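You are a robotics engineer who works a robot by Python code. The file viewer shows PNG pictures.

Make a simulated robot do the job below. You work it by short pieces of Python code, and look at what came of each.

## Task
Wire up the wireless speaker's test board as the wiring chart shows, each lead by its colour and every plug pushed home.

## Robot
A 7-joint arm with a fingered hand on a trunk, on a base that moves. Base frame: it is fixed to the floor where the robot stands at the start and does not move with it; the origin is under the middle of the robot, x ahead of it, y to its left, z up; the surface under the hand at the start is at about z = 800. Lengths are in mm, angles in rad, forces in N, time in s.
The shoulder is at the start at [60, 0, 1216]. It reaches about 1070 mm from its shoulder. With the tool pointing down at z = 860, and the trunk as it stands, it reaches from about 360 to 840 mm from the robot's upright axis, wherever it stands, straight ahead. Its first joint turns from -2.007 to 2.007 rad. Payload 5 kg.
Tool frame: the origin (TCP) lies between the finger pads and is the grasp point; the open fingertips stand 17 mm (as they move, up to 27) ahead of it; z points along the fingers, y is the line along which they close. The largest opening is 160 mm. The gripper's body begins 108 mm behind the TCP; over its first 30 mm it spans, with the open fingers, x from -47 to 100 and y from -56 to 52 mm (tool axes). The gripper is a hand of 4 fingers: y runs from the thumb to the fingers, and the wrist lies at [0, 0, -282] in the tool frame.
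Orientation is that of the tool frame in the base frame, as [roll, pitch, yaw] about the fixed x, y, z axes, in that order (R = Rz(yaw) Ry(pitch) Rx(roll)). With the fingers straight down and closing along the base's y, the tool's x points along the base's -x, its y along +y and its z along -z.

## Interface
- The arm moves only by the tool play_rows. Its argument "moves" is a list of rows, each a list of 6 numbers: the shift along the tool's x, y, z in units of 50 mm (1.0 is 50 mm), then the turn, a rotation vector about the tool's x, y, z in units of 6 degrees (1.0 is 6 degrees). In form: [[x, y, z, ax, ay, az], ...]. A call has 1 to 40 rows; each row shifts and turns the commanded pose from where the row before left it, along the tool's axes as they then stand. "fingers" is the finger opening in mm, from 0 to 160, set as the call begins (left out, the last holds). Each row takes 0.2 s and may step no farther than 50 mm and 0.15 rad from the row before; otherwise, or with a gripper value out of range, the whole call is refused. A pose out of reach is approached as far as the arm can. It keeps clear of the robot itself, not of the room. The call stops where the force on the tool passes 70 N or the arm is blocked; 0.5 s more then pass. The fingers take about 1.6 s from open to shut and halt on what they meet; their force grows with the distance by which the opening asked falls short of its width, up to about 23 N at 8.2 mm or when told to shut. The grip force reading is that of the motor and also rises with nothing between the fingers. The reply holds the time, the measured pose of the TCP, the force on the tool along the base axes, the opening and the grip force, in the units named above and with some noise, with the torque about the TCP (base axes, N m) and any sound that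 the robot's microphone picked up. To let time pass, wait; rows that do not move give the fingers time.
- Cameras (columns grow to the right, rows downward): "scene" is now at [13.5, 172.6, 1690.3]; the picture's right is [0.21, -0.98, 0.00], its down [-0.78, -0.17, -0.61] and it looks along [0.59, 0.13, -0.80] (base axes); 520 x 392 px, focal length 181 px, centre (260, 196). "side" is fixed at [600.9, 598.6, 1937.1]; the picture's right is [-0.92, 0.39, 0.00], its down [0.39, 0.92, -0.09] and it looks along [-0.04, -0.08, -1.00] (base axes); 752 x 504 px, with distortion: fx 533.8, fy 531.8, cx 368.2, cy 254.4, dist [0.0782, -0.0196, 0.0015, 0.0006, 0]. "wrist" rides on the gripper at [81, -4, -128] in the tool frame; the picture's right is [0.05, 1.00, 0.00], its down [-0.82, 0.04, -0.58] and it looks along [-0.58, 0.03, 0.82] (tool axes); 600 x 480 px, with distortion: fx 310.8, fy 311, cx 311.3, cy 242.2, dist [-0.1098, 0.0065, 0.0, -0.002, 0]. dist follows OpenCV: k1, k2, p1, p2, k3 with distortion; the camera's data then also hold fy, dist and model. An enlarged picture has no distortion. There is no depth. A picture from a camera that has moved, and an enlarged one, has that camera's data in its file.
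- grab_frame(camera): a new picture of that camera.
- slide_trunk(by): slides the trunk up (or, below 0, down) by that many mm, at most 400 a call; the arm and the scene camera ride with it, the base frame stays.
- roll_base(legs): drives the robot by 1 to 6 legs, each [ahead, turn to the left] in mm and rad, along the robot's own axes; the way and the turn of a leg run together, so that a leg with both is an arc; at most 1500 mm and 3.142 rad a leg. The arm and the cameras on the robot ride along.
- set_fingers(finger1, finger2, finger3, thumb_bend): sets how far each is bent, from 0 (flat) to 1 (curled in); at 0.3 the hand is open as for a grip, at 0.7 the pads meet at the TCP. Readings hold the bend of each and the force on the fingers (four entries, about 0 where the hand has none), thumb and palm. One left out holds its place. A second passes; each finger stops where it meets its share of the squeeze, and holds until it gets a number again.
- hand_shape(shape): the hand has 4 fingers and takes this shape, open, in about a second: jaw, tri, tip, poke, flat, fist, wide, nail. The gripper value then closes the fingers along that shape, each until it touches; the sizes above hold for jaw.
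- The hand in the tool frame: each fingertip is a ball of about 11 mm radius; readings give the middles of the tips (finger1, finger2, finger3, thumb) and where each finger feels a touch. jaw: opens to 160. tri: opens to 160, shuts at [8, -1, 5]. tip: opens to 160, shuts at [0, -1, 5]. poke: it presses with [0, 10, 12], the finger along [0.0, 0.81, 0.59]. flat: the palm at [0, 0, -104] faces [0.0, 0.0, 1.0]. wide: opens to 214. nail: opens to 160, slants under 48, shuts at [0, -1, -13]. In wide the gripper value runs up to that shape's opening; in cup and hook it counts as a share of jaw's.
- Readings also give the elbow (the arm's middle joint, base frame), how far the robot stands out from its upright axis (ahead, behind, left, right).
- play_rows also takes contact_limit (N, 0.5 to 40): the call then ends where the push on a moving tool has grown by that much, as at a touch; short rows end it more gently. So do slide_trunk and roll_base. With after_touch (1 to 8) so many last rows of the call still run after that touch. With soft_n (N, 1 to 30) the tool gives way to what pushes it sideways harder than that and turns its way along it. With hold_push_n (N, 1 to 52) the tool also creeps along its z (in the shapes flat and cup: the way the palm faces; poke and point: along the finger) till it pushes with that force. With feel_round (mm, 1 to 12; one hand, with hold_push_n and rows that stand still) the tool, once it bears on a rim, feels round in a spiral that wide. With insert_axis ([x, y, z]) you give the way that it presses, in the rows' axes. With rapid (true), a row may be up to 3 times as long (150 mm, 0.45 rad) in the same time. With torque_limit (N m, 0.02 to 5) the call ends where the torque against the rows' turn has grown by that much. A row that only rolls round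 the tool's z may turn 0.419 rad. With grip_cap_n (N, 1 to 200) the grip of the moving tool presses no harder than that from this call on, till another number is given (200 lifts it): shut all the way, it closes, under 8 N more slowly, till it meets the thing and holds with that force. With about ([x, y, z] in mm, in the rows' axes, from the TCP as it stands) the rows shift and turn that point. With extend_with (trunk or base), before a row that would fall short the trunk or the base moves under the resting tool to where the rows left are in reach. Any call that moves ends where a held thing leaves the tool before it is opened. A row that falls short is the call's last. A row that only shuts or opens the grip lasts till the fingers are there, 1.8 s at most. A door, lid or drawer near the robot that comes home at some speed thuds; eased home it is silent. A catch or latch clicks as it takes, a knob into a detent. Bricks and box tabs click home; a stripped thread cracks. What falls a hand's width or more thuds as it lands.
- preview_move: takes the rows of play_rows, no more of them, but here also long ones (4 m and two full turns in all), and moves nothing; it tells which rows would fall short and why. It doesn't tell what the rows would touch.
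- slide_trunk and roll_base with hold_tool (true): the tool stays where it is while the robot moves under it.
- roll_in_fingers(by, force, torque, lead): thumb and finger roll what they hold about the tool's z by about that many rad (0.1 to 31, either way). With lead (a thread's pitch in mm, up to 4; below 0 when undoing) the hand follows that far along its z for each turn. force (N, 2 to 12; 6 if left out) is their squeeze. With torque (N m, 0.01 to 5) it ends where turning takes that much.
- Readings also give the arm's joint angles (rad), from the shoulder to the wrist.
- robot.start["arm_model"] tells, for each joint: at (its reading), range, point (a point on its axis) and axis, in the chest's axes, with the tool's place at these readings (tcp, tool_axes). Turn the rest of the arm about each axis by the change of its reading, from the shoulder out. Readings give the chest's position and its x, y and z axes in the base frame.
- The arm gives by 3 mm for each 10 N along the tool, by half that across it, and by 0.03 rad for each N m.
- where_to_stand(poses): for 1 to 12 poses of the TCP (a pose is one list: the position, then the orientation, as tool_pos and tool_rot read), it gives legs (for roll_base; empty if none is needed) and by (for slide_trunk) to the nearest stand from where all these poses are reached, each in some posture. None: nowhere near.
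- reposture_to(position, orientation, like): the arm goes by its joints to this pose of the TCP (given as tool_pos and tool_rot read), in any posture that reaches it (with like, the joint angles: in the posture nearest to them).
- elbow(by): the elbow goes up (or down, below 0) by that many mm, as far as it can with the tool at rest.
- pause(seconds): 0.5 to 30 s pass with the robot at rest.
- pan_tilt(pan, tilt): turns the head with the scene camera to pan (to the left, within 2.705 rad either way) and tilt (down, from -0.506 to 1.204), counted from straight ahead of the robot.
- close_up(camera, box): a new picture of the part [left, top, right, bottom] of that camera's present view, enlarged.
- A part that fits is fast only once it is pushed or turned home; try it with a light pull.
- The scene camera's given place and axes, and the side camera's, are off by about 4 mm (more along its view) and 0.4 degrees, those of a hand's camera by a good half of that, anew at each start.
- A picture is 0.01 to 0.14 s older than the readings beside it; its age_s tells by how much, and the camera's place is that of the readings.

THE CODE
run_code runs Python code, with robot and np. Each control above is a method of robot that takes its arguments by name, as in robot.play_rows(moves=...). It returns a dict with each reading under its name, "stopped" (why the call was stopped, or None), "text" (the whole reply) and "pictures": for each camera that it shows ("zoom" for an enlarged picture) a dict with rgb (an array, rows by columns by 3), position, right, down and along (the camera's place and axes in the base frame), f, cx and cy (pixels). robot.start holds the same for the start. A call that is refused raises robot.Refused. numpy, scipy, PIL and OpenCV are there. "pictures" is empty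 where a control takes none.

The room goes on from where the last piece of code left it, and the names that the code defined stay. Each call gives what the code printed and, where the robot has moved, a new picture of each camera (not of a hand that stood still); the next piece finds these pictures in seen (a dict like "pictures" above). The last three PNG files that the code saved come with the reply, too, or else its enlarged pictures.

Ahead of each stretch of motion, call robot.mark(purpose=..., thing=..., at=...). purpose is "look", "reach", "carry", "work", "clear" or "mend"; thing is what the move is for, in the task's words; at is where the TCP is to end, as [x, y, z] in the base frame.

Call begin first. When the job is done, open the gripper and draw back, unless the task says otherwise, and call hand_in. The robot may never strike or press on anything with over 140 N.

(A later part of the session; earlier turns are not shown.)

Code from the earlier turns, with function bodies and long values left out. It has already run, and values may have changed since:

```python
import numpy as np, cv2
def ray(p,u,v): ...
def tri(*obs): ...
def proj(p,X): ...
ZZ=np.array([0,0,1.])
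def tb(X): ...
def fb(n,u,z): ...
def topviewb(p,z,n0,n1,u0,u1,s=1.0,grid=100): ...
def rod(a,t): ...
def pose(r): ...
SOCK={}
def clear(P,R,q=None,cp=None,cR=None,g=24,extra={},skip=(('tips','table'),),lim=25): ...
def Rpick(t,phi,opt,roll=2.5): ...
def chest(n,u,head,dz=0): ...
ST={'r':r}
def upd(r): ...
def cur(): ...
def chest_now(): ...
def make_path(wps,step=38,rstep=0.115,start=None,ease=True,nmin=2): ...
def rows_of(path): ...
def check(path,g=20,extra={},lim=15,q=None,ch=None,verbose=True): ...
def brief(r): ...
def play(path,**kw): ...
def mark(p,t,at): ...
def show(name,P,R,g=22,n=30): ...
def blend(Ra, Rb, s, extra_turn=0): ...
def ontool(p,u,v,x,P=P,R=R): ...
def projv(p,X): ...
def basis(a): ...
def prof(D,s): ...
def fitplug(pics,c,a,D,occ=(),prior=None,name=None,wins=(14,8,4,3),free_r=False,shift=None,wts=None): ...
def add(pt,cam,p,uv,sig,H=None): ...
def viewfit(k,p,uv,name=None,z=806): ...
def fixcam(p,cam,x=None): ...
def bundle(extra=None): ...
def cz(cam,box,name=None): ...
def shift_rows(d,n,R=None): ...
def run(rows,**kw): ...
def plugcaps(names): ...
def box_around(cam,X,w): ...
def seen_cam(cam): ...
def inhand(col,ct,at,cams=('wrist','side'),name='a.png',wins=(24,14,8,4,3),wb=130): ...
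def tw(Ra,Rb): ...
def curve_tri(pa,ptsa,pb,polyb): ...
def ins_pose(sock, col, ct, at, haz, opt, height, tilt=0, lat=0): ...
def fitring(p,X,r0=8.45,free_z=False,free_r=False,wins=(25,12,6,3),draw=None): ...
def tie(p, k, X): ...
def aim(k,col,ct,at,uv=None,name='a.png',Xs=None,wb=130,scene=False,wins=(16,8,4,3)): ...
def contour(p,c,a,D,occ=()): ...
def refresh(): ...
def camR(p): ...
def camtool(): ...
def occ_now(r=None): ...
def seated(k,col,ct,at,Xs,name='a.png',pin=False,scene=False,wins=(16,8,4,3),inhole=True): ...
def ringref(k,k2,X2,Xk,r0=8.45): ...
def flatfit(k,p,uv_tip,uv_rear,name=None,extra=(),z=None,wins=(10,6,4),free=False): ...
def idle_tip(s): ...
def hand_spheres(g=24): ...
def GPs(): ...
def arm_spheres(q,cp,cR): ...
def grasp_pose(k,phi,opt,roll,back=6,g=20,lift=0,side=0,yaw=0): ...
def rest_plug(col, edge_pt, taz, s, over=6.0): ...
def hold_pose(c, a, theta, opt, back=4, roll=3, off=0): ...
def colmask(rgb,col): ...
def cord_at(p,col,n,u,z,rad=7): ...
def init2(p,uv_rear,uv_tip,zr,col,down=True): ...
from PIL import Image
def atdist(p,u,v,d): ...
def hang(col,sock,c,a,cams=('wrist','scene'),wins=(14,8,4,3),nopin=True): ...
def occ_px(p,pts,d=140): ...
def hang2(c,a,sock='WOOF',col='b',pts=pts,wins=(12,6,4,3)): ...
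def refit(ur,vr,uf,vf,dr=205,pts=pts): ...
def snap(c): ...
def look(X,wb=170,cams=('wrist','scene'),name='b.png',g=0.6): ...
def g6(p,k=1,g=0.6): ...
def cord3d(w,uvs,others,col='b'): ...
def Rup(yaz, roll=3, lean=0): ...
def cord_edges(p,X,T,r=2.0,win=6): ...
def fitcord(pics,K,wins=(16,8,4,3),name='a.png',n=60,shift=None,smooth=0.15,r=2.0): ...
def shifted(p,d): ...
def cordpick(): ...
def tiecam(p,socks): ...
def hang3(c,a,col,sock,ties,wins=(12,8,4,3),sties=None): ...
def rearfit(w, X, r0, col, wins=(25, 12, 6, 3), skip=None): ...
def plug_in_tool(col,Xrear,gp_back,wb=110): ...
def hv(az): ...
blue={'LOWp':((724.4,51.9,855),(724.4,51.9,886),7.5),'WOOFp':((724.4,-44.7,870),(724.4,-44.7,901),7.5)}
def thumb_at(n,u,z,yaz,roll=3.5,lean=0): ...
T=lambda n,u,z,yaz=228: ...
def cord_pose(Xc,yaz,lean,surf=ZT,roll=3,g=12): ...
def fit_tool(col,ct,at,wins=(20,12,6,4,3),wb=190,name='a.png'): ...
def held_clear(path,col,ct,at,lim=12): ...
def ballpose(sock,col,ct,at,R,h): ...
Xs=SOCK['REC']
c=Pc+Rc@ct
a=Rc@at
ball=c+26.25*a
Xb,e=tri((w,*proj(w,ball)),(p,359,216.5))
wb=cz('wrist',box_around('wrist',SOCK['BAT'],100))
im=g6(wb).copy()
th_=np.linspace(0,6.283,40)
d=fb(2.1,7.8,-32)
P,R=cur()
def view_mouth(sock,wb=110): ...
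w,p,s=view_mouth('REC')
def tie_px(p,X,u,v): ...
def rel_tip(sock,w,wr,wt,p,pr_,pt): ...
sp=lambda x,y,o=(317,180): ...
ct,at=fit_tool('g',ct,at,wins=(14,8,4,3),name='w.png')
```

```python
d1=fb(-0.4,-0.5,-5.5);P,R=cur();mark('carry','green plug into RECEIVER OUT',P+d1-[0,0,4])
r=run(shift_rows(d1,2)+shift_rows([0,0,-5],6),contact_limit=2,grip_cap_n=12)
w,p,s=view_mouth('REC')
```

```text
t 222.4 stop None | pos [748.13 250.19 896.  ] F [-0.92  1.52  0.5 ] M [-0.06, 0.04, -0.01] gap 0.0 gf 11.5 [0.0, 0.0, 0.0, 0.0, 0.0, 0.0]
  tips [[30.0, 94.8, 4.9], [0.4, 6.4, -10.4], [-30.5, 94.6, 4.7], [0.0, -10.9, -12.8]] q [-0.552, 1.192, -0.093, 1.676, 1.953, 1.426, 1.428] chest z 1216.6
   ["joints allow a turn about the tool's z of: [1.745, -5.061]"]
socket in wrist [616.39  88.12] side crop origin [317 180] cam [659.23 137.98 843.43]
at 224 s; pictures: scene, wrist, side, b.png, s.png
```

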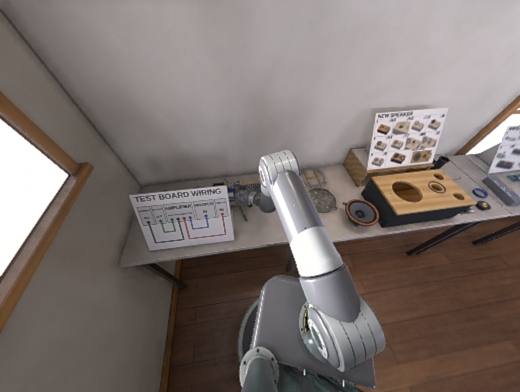

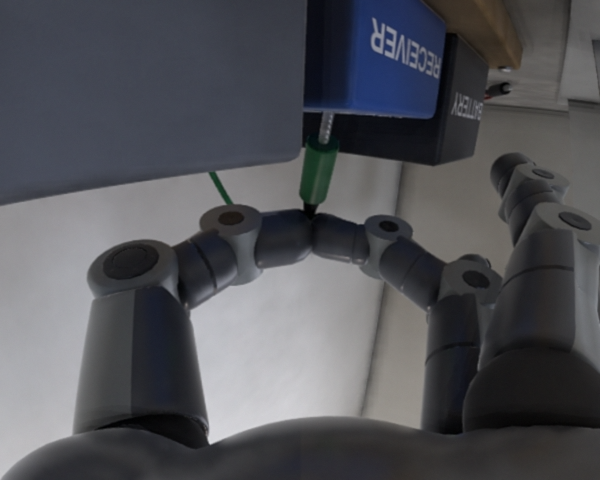

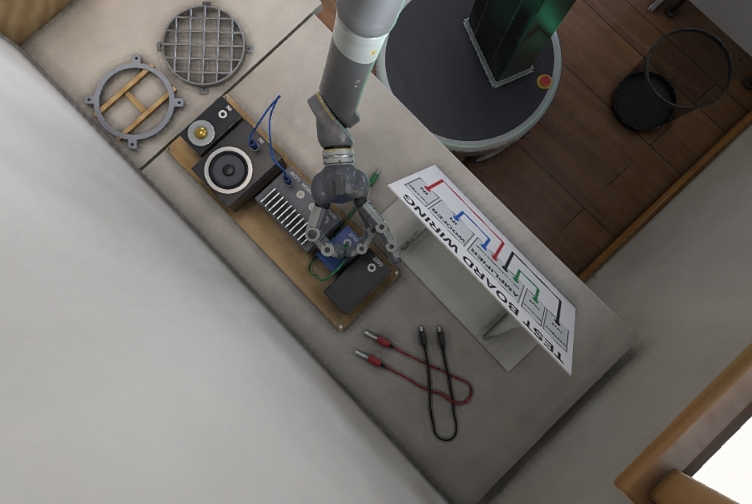

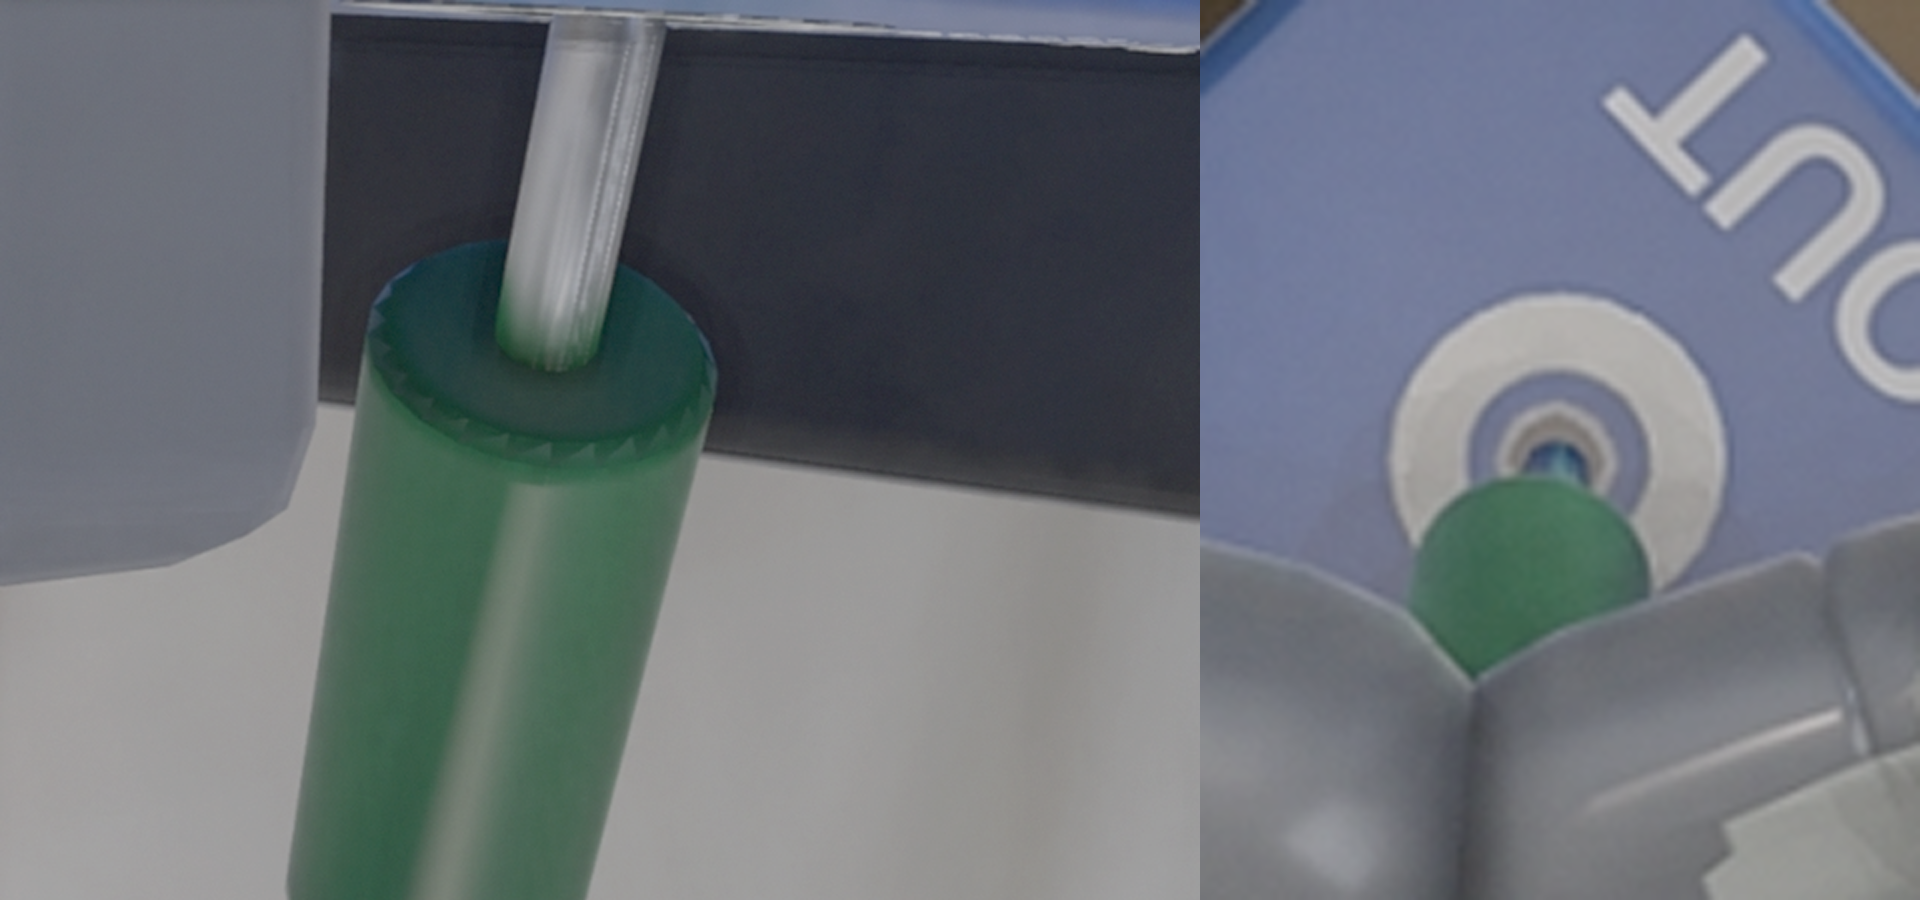

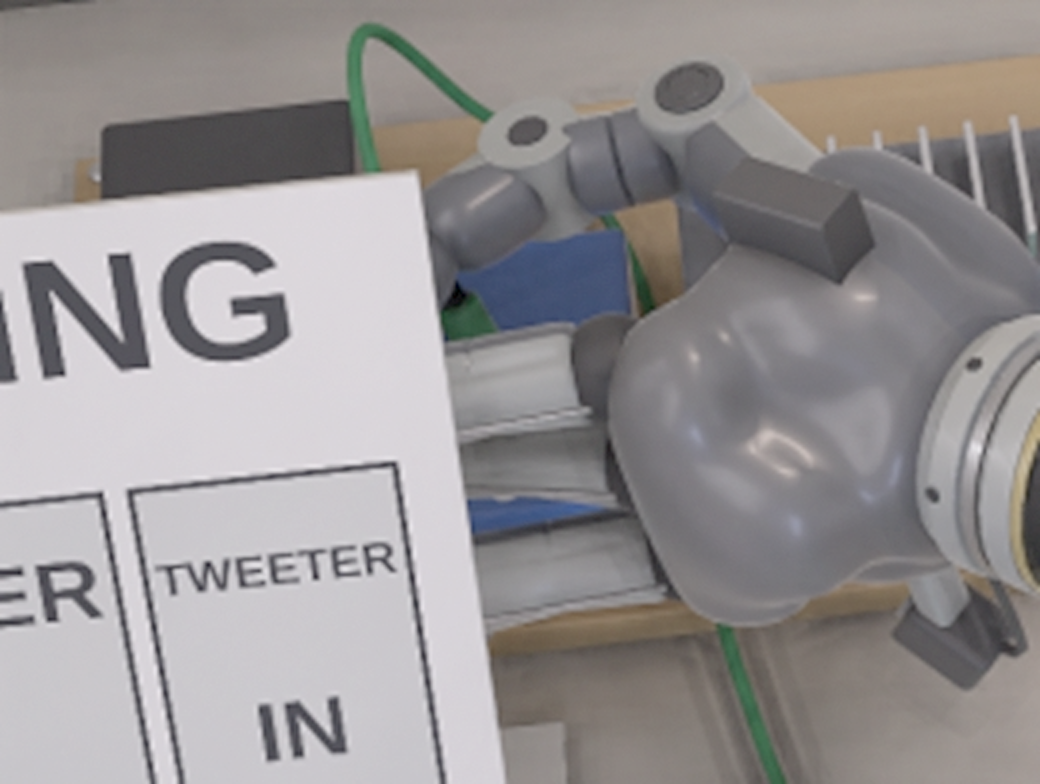

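```python
def swing_rows(a,frac0,frac1,n,Rr=62.,sink=0.):
    tl=np.arccos(-a[2]);hd=a*[1,1,0]/np.linalg.norm(a[:2]);ts=tl*(1-np.linspace(frac0,frac1,n+1))
    X=np.array([-hd*Rr*np.sin(t)+ZZ*(Rr*np.cos(t)-sink*i/n) for i,t in enumerate(ts)]);R=cur()[1]
    return [[float(v) for v in np.r_[R.T@dd/50,0,0,0]] for dd in np.diff(X,axis=0)]
ct,at=fit_tool('g',ct,at,wins=(14,8,4,3),name='w.png');a=camtool()[1]@at;print(tb(a))
P,R=cur();mark('work','green plug upright in RECEIVER OUT',P+a*[62,62,0]+[0,0,8])
dn=[float(v) for v in R.T@-ZZ]
r=run(swing_rows(a,0,0.5,7,sink=0.5),hold_push_n=1.5,insert_axis=dn)
w,p,s=view_mouth('REC',140)
ct,at=fit_tool('g',np.array([34,0,-5.]),np.array([0.997,0.05,-0.05]),wins=(24,14,8,4,3),name='w.png')
```

```text
fit c [734.01 234.53 863.99] a [-0.411, -0.363, -0.836] r 5.95 n 83 med res 0.19 shift 
in tool c [ 33.37   0.55 -12.71] a [0.936, 0.08, -0.343] theta 110.1 sleeve end [10.91 -1.38 -4.48] lean from down 33.3
[-0.41 -0.36 -0.84]
t 225.3 stop None | pos [737.15 237.76 900.6 ] F [ 0.69 -0.15  2.8 ] M [0.03, 0.02, 0.0] gap 0.0 gf 12.4 [0.0, 0.0, 0.0, 0.1, 0.0, 0.0]
  tips [[30.0, 94.8, 4.9], [0.0, 7.7, -10.9], [-30.5, 94.6, 4.7], [0.0, -10.9, -12.8]] q [-0.536, 1.166, -0.093, 1.731, 1.932, 1.456, 1.396] chest z 1216.5
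   ["joints allow a turn about the tool's z of: [1.745, -5.061]"]
socket in wrist [611.66 219.73] side crop origin [317 180] cam [647.06 125.78 850.73]
fit c [727.71 227.5  867.96] a [-0.219, -0.181, -0.959] r 5.94 n 81 med res 0.23 shift 
in tool c [35.27 -0.56 -4.38] a [0.997, 0.048, -0.063] theta 93.6 sleeve end [11.34 -1.72 -2.87] lean from down 16.5
at 225 s; pictures: scene, wrist, side, b.png, s.png, w.png
```

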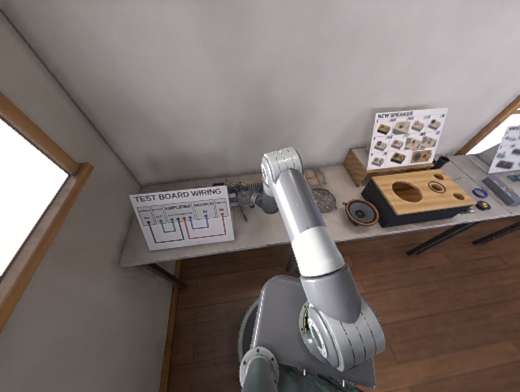

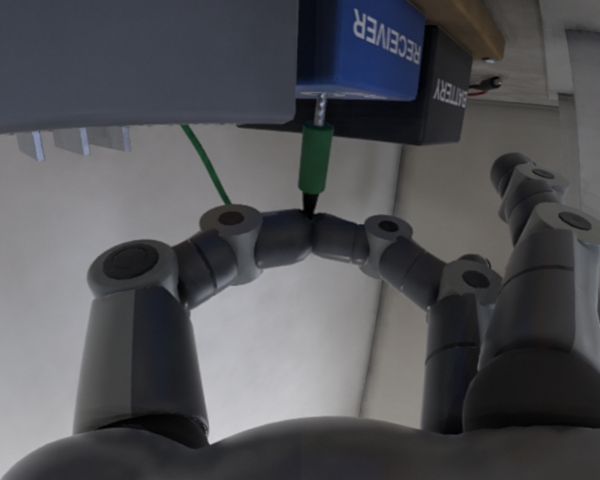

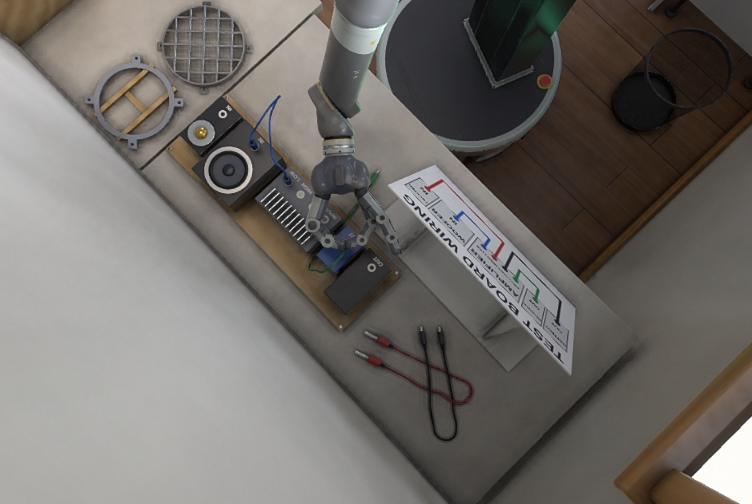

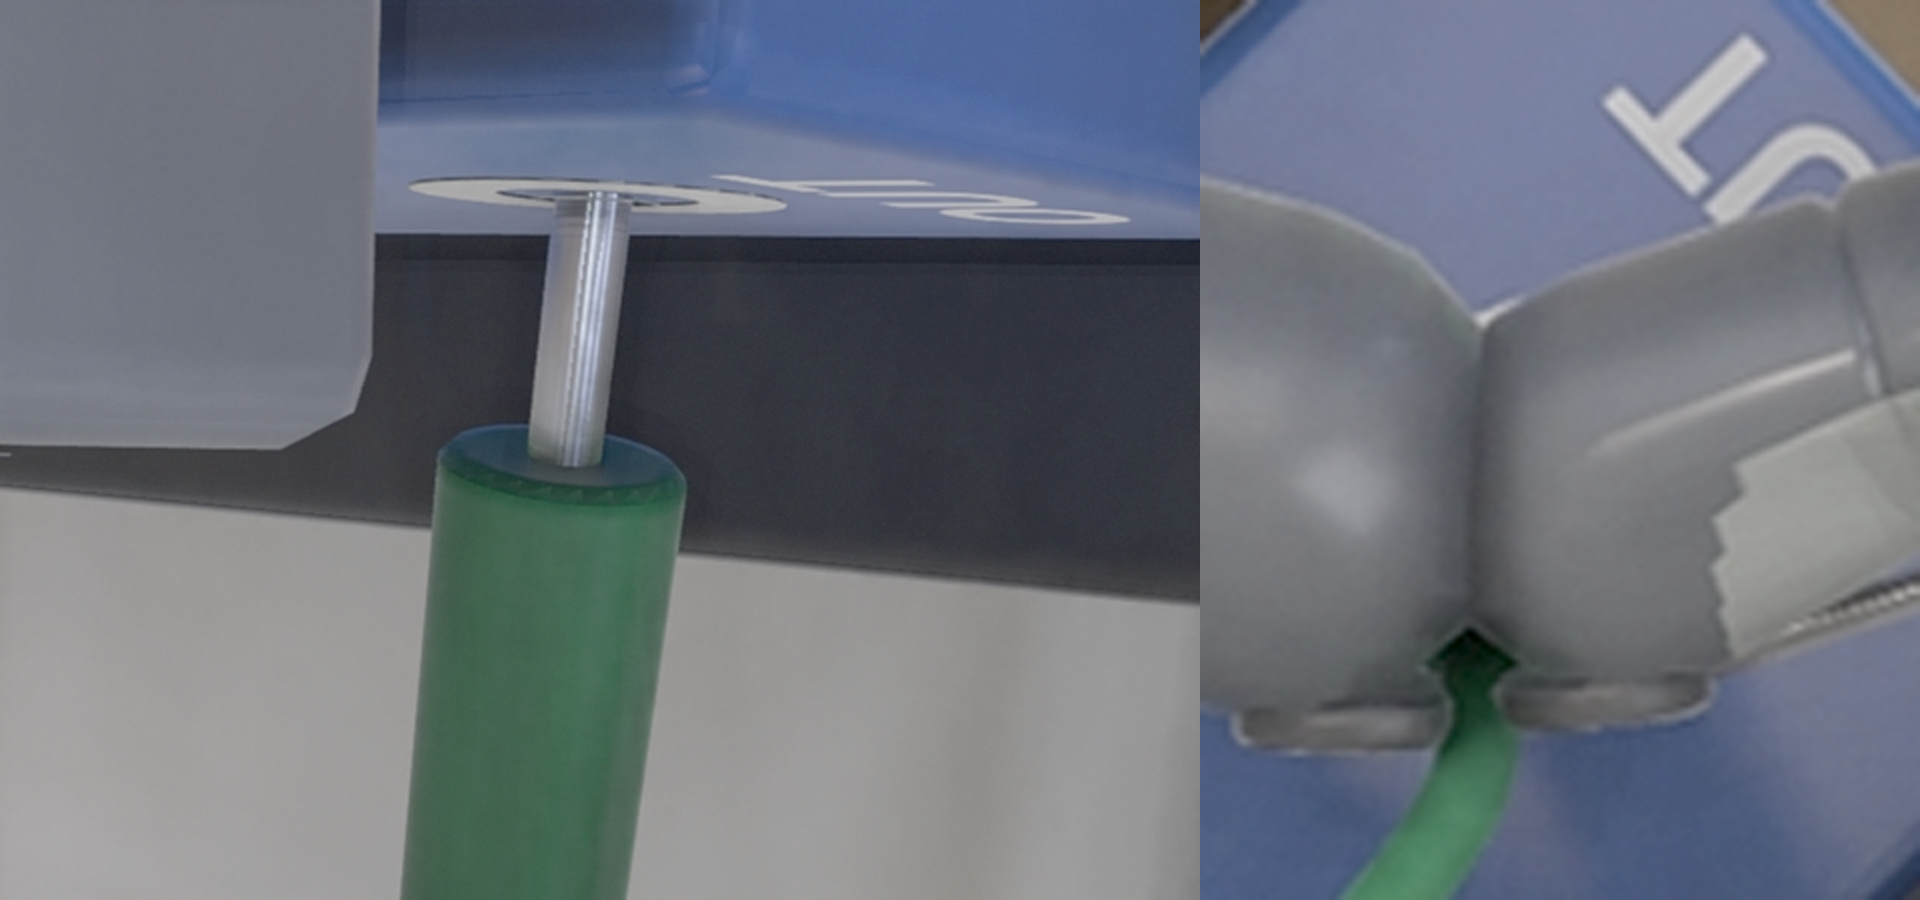

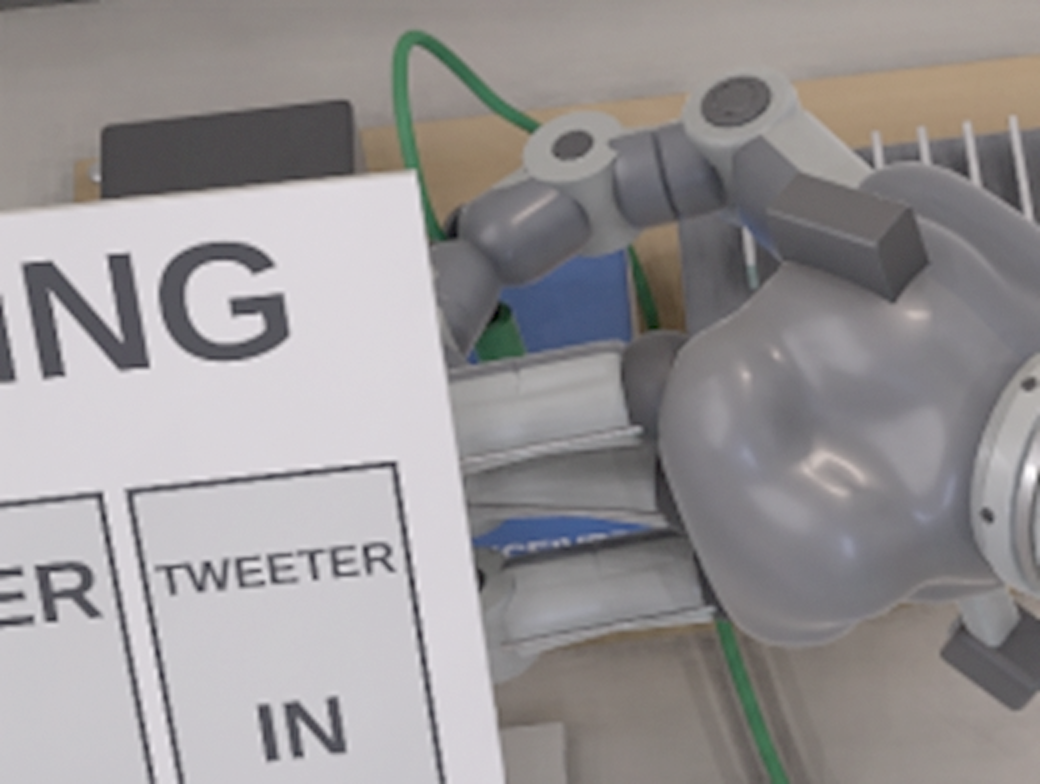

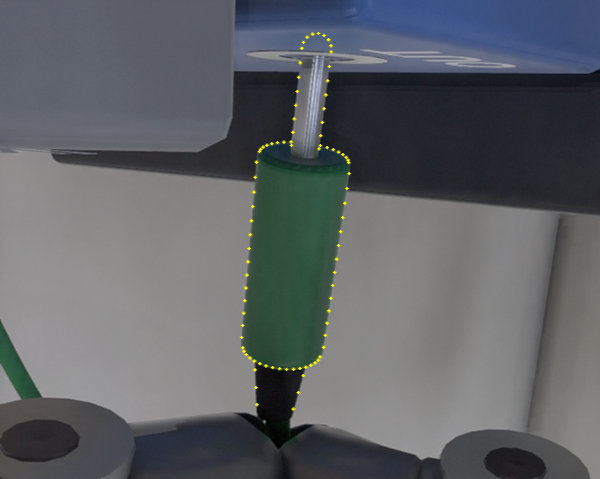

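```python
import inspect
w,p,s=view_mouth('REC') if 'REC' in SOCK else print(SOCK.keys())
print({k:tb(v) for k,v in SOCK.items()})
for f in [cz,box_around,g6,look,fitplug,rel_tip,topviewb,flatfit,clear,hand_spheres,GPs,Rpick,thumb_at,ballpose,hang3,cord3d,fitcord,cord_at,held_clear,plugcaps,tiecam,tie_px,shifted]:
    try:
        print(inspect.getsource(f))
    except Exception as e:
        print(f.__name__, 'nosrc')
```

```text
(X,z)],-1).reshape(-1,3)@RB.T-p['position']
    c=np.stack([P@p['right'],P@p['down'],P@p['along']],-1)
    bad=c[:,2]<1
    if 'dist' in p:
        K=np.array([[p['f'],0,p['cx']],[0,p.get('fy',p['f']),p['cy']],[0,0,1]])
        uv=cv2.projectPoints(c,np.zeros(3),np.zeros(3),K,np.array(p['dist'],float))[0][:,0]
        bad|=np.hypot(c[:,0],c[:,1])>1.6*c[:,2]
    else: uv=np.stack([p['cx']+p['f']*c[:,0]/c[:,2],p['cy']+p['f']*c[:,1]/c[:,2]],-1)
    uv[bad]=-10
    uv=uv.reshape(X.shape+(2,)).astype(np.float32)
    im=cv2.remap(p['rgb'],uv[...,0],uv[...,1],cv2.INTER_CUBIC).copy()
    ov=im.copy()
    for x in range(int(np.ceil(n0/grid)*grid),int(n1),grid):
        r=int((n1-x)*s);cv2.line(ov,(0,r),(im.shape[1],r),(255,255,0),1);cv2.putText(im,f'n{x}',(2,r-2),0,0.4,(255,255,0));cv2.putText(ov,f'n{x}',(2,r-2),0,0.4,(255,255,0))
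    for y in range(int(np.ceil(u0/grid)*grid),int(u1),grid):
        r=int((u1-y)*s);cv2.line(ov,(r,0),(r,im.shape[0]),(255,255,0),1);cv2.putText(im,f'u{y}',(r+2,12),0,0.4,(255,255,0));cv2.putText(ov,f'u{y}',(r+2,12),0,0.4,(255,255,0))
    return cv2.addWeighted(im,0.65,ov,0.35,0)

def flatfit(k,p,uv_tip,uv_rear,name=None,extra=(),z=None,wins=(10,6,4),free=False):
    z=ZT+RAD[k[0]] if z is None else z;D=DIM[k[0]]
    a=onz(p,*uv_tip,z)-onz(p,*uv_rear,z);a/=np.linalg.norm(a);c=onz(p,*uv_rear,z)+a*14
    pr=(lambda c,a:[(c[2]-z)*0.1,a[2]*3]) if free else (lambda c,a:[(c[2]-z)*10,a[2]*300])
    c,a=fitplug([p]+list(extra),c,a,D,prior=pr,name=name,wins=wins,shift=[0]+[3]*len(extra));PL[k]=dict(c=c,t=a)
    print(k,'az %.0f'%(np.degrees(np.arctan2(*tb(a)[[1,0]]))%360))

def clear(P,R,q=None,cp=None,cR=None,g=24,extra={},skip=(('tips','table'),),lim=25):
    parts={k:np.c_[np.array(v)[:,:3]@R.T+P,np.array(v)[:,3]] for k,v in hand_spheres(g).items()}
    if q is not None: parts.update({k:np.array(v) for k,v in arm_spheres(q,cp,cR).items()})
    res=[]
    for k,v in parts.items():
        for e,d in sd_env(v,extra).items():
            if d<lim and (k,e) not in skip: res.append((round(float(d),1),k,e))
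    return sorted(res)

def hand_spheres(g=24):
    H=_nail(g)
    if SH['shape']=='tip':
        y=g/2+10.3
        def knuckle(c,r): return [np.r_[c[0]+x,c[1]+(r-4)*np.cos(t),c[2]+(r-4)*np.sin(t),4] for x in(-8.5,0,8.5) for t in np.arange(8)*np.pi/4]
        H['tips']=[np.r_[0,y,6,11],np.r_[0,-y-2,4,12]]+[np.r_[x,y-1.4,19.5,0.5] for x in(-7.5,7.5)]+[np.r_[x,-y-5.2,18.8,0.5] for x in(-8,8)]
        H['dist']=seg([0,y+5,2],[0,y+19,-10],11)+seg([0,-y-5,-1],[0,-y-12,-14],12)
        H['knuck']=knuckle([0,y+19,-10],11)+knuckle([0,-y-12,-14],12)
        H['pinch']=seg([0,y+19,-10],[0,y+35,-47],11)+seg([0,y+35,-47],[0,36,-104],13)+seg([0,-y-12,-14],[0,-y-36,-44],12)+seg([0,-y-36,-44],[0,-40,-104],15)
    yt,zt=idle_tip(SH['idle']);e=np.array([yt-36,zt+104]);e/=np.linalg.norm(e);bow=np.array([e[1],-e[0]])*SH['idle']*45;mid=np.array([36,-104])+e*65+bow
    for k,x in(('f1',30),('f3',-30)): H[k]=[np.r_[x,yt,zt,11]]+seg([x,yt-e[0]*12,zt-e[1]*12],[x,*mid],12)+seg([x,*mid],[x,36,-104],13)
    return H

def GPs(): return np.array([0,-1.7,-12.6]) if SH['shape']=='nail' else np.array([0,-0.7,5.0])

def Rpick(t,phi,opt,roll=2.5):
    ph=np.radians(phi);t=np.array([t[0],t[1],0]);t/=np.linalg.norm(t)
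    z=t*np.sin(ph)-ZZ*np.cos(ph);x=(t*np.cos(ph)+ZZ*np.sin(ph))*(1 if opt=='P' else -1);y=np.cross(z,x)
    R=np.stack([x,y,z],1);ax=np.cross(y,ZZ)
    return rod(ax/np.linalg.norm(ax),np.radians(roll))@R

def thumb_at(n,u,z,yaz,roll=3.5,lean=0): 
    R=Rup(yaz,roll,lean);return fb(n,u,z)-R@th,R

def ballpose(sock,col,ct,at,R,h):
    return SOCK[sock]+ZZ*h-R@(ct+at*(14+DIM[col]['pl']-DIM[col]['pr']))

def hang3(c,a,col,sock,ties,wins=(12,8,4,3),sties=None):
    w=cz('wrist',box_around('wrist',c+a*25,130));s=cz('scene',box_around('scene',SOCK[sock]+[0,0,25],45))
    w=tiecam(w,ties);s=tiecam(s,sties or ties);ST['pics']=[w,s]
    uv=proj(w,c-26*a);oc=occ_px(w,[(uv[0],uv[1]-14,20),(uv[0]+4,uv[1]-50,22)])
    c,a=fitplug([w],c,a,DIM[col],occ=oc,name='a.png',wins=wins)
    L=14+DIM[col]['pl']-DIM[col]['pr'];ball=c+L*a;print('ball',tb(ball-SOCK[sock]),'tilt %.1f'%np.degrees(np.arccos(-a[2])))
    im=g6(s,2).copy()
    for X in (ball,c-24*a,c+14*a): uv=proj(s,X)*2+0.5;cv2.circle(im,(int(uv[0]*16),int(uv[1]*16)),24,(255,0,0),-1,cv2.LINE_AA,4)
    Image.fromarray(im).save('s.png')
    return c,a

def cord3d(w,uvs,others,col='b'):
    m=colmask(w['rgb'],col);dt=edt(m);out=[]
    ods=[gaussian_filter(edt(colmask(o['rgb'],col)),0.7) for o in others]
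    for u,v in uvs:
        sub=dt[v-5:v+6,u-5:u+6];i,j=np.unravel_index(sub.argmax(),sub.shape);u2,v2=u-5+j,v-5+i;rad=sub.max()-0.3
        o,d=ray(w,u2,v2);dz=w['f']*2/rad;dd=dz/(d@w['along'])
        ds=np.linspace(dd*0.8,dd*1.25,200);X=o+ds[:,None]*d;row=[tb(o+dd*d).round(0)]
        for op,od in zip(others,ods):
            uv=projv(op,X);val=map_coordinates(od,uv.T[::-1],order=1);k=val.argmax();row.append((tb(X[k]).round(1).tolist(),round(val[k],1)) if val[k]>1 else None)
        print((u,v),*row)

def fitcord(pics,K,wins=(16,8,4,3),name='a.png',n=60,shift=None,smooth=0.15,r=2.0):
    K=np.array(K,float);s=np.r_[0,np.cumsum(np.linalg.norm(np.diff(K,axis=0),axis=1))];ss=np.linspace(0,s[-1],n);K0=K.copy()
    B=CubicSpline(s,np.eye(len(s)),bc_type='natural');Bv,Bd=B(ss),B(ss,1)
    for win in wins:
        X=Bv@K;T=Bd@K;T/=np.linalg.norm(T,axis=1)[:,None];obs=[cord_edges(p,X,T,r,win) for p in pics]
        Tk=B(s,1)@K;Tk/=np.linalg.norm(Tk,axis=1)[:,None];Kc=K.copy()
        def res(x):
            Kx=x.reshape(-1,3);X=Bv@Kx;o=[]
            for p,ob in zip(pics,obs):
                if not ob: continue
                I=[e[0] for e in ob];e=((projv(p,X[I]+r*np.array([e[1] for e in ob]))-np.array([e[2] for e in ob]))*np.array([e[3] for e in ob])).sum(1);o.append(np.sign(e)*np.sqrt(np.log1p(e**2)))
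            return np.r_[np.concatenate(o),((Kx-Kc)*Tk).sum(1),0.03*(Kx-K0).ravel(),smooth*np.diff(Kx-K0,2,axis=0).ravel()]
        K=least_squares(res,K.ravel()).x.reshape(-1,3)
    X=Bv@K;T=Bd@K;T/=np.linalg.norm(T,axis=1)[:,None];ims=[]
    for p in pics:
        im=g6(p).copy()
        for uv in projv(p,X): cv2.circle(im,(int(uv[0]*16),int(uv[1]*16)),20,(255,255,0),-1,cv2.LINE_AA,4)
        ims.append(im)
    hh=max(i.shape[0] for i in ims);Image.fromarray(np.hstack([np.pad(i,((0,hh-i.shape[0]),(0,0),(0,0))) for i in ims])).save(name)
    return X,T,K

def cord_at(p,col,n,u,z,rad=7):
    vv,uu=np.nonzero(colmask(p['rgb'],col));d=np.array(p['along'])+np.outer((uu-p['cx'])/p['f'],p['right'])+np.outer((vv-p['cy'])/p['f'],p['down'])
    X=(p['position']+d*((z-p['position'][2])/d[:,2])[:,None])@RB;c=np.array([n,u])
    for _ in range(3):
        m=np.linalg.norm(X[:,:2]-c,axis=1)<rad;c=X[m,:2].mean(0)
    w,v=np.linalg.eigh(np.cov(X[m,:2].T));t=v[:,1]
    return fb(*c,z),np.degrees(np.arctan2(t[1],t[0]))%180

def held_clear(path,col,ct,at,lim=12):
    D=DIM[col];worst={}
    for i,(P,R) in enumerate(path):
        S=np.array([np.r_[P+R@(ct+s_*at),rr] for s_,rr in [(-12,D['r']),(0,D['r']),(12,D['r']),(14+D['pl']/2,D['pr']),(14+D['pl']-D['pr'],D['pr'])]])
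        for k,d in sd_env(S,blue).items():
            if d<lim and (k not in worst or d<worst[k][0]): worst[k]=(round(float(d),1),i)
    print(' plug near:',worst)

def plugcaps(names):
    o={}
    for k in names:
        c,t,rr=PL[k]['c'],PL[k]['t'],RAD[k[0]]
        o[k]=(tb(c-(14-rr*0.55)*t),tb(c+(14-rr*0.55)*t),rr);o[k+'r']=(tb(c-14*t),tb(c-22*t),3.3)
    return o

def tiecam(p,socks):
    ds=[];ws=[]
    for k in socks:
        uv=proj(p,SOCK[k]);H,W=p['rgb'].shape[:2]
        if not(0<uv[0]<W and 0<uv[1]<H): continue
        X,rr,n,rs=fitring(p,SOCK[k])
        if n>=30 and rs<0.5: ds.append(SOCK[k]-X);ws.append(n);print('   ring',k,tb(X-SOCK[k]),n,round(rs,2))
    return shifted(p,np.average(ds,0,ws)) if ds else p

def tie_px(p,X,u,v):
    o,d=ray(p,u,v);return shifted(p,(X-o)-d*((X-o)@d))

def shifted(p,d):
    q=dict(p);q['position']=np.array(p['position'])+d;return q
at 225 s; pictures: b.png, s.png
```

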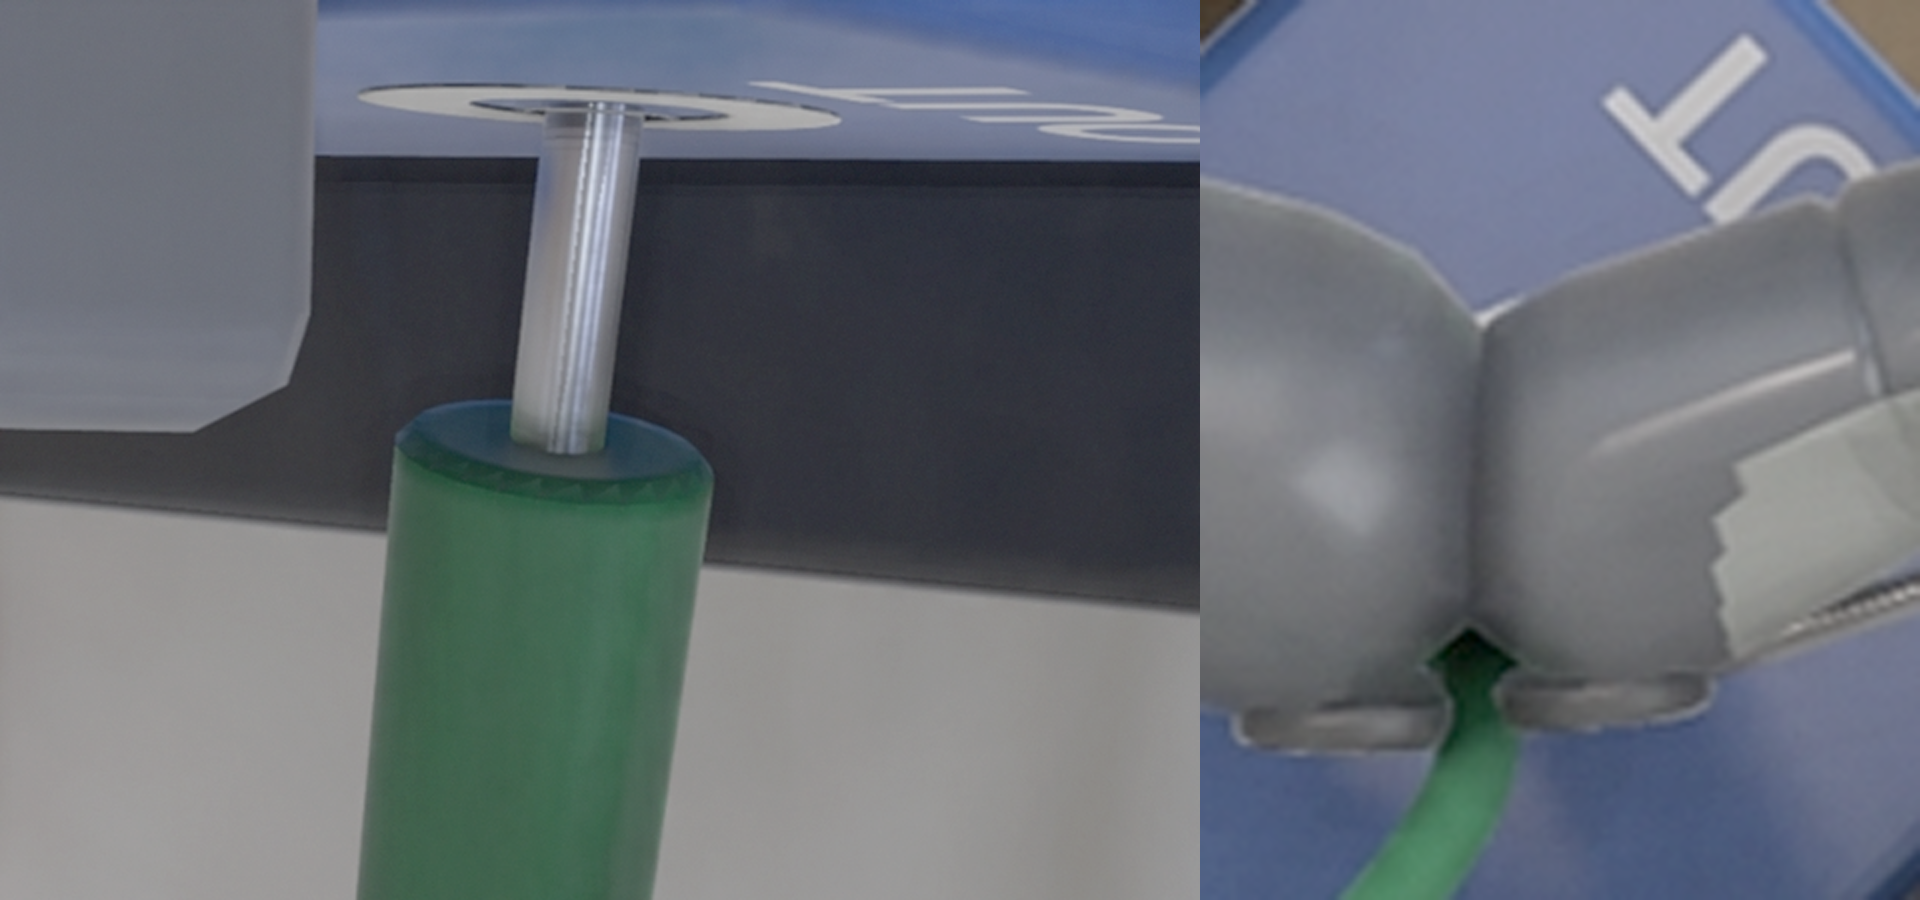

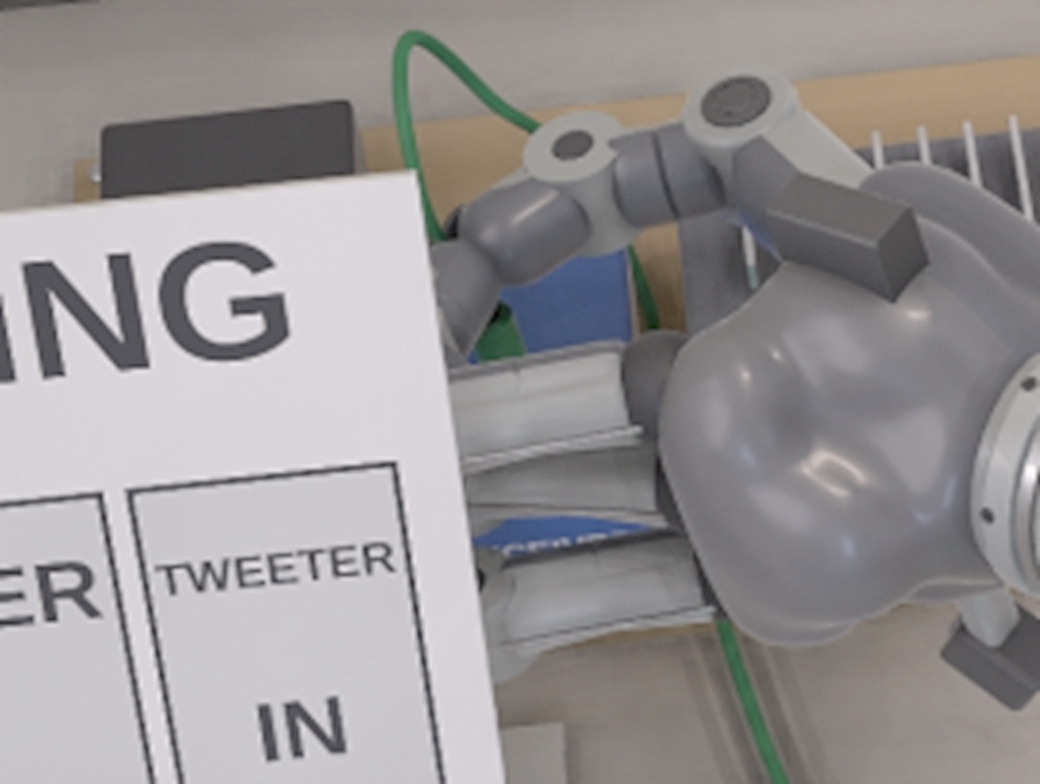

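```python
a=camtool()[1]@at;print(tb(a))
dn=[float(v) for v in cur()[1].T@-ZZ]
mark('work','green plug into RECEIVER OUT',SOCK['REC']+[0,0,55])
r=run(swing_rows(a,0,0.6,4),hold_push_n=1.5,insert_axis=dn)
R=cur()[1]
a2=rod(np.cross(a,-ZZ)/np.linalg.norm(np.cross(a,-ZZ)),0.6*np.arccos(-a[2]))@a
Pc,Rc=camtool();piv=ct-35*at
at2=Rc.T@a2;ct2=piv+35*at2
ct,at=fit_tool('g',ct2,at2)
print(tb(camtool()[1]@at))
w,p,s=view_mouth('REC')
```

```text
[-0.22 -0.18 -0.96]
t 226.5 stop None | pos [726.75 231.42 903.4 ] F [ 1.01 -0.16  1.  ] M [0.01, -0.03, -0.01] gap 0.0 gf 11.9 [0.1, 0.0, 0.0, 0.0, 0.1, 0.0]
  tips [[30.0, 94.8, 4.9], [0.0, 7.7, -10.9], [-30.5, 94.6, 4.7], [0.0, -10.9, -12.8]] q [-0.525, 1.154, -0.093, 1.765, 1.916, 1.477, 1.375] chest z 1216.5
   ["joints allow a turn about the tool's z of: [1.745, -5.061]"]
fit c [723.19 224.68 867.65] a [-0.114, -0.126, -0.985] r 5.94 n 73 med res 0.24 shift 
in tool c [35.47 -1.7   1.61] a [0.999, 0.003, 0.053] theta 86.9 sleeve end [11.5  -1.77  0.32] lean from down 9.8
[-0.11 -0.13 -0.99]
socket in wrist [613.09 163.67] side crop origin [317 180] cam [637.95 119.17 852.43]
at 226 s; pictures: scene, wrist, side, a.png, b.png, s.png
```

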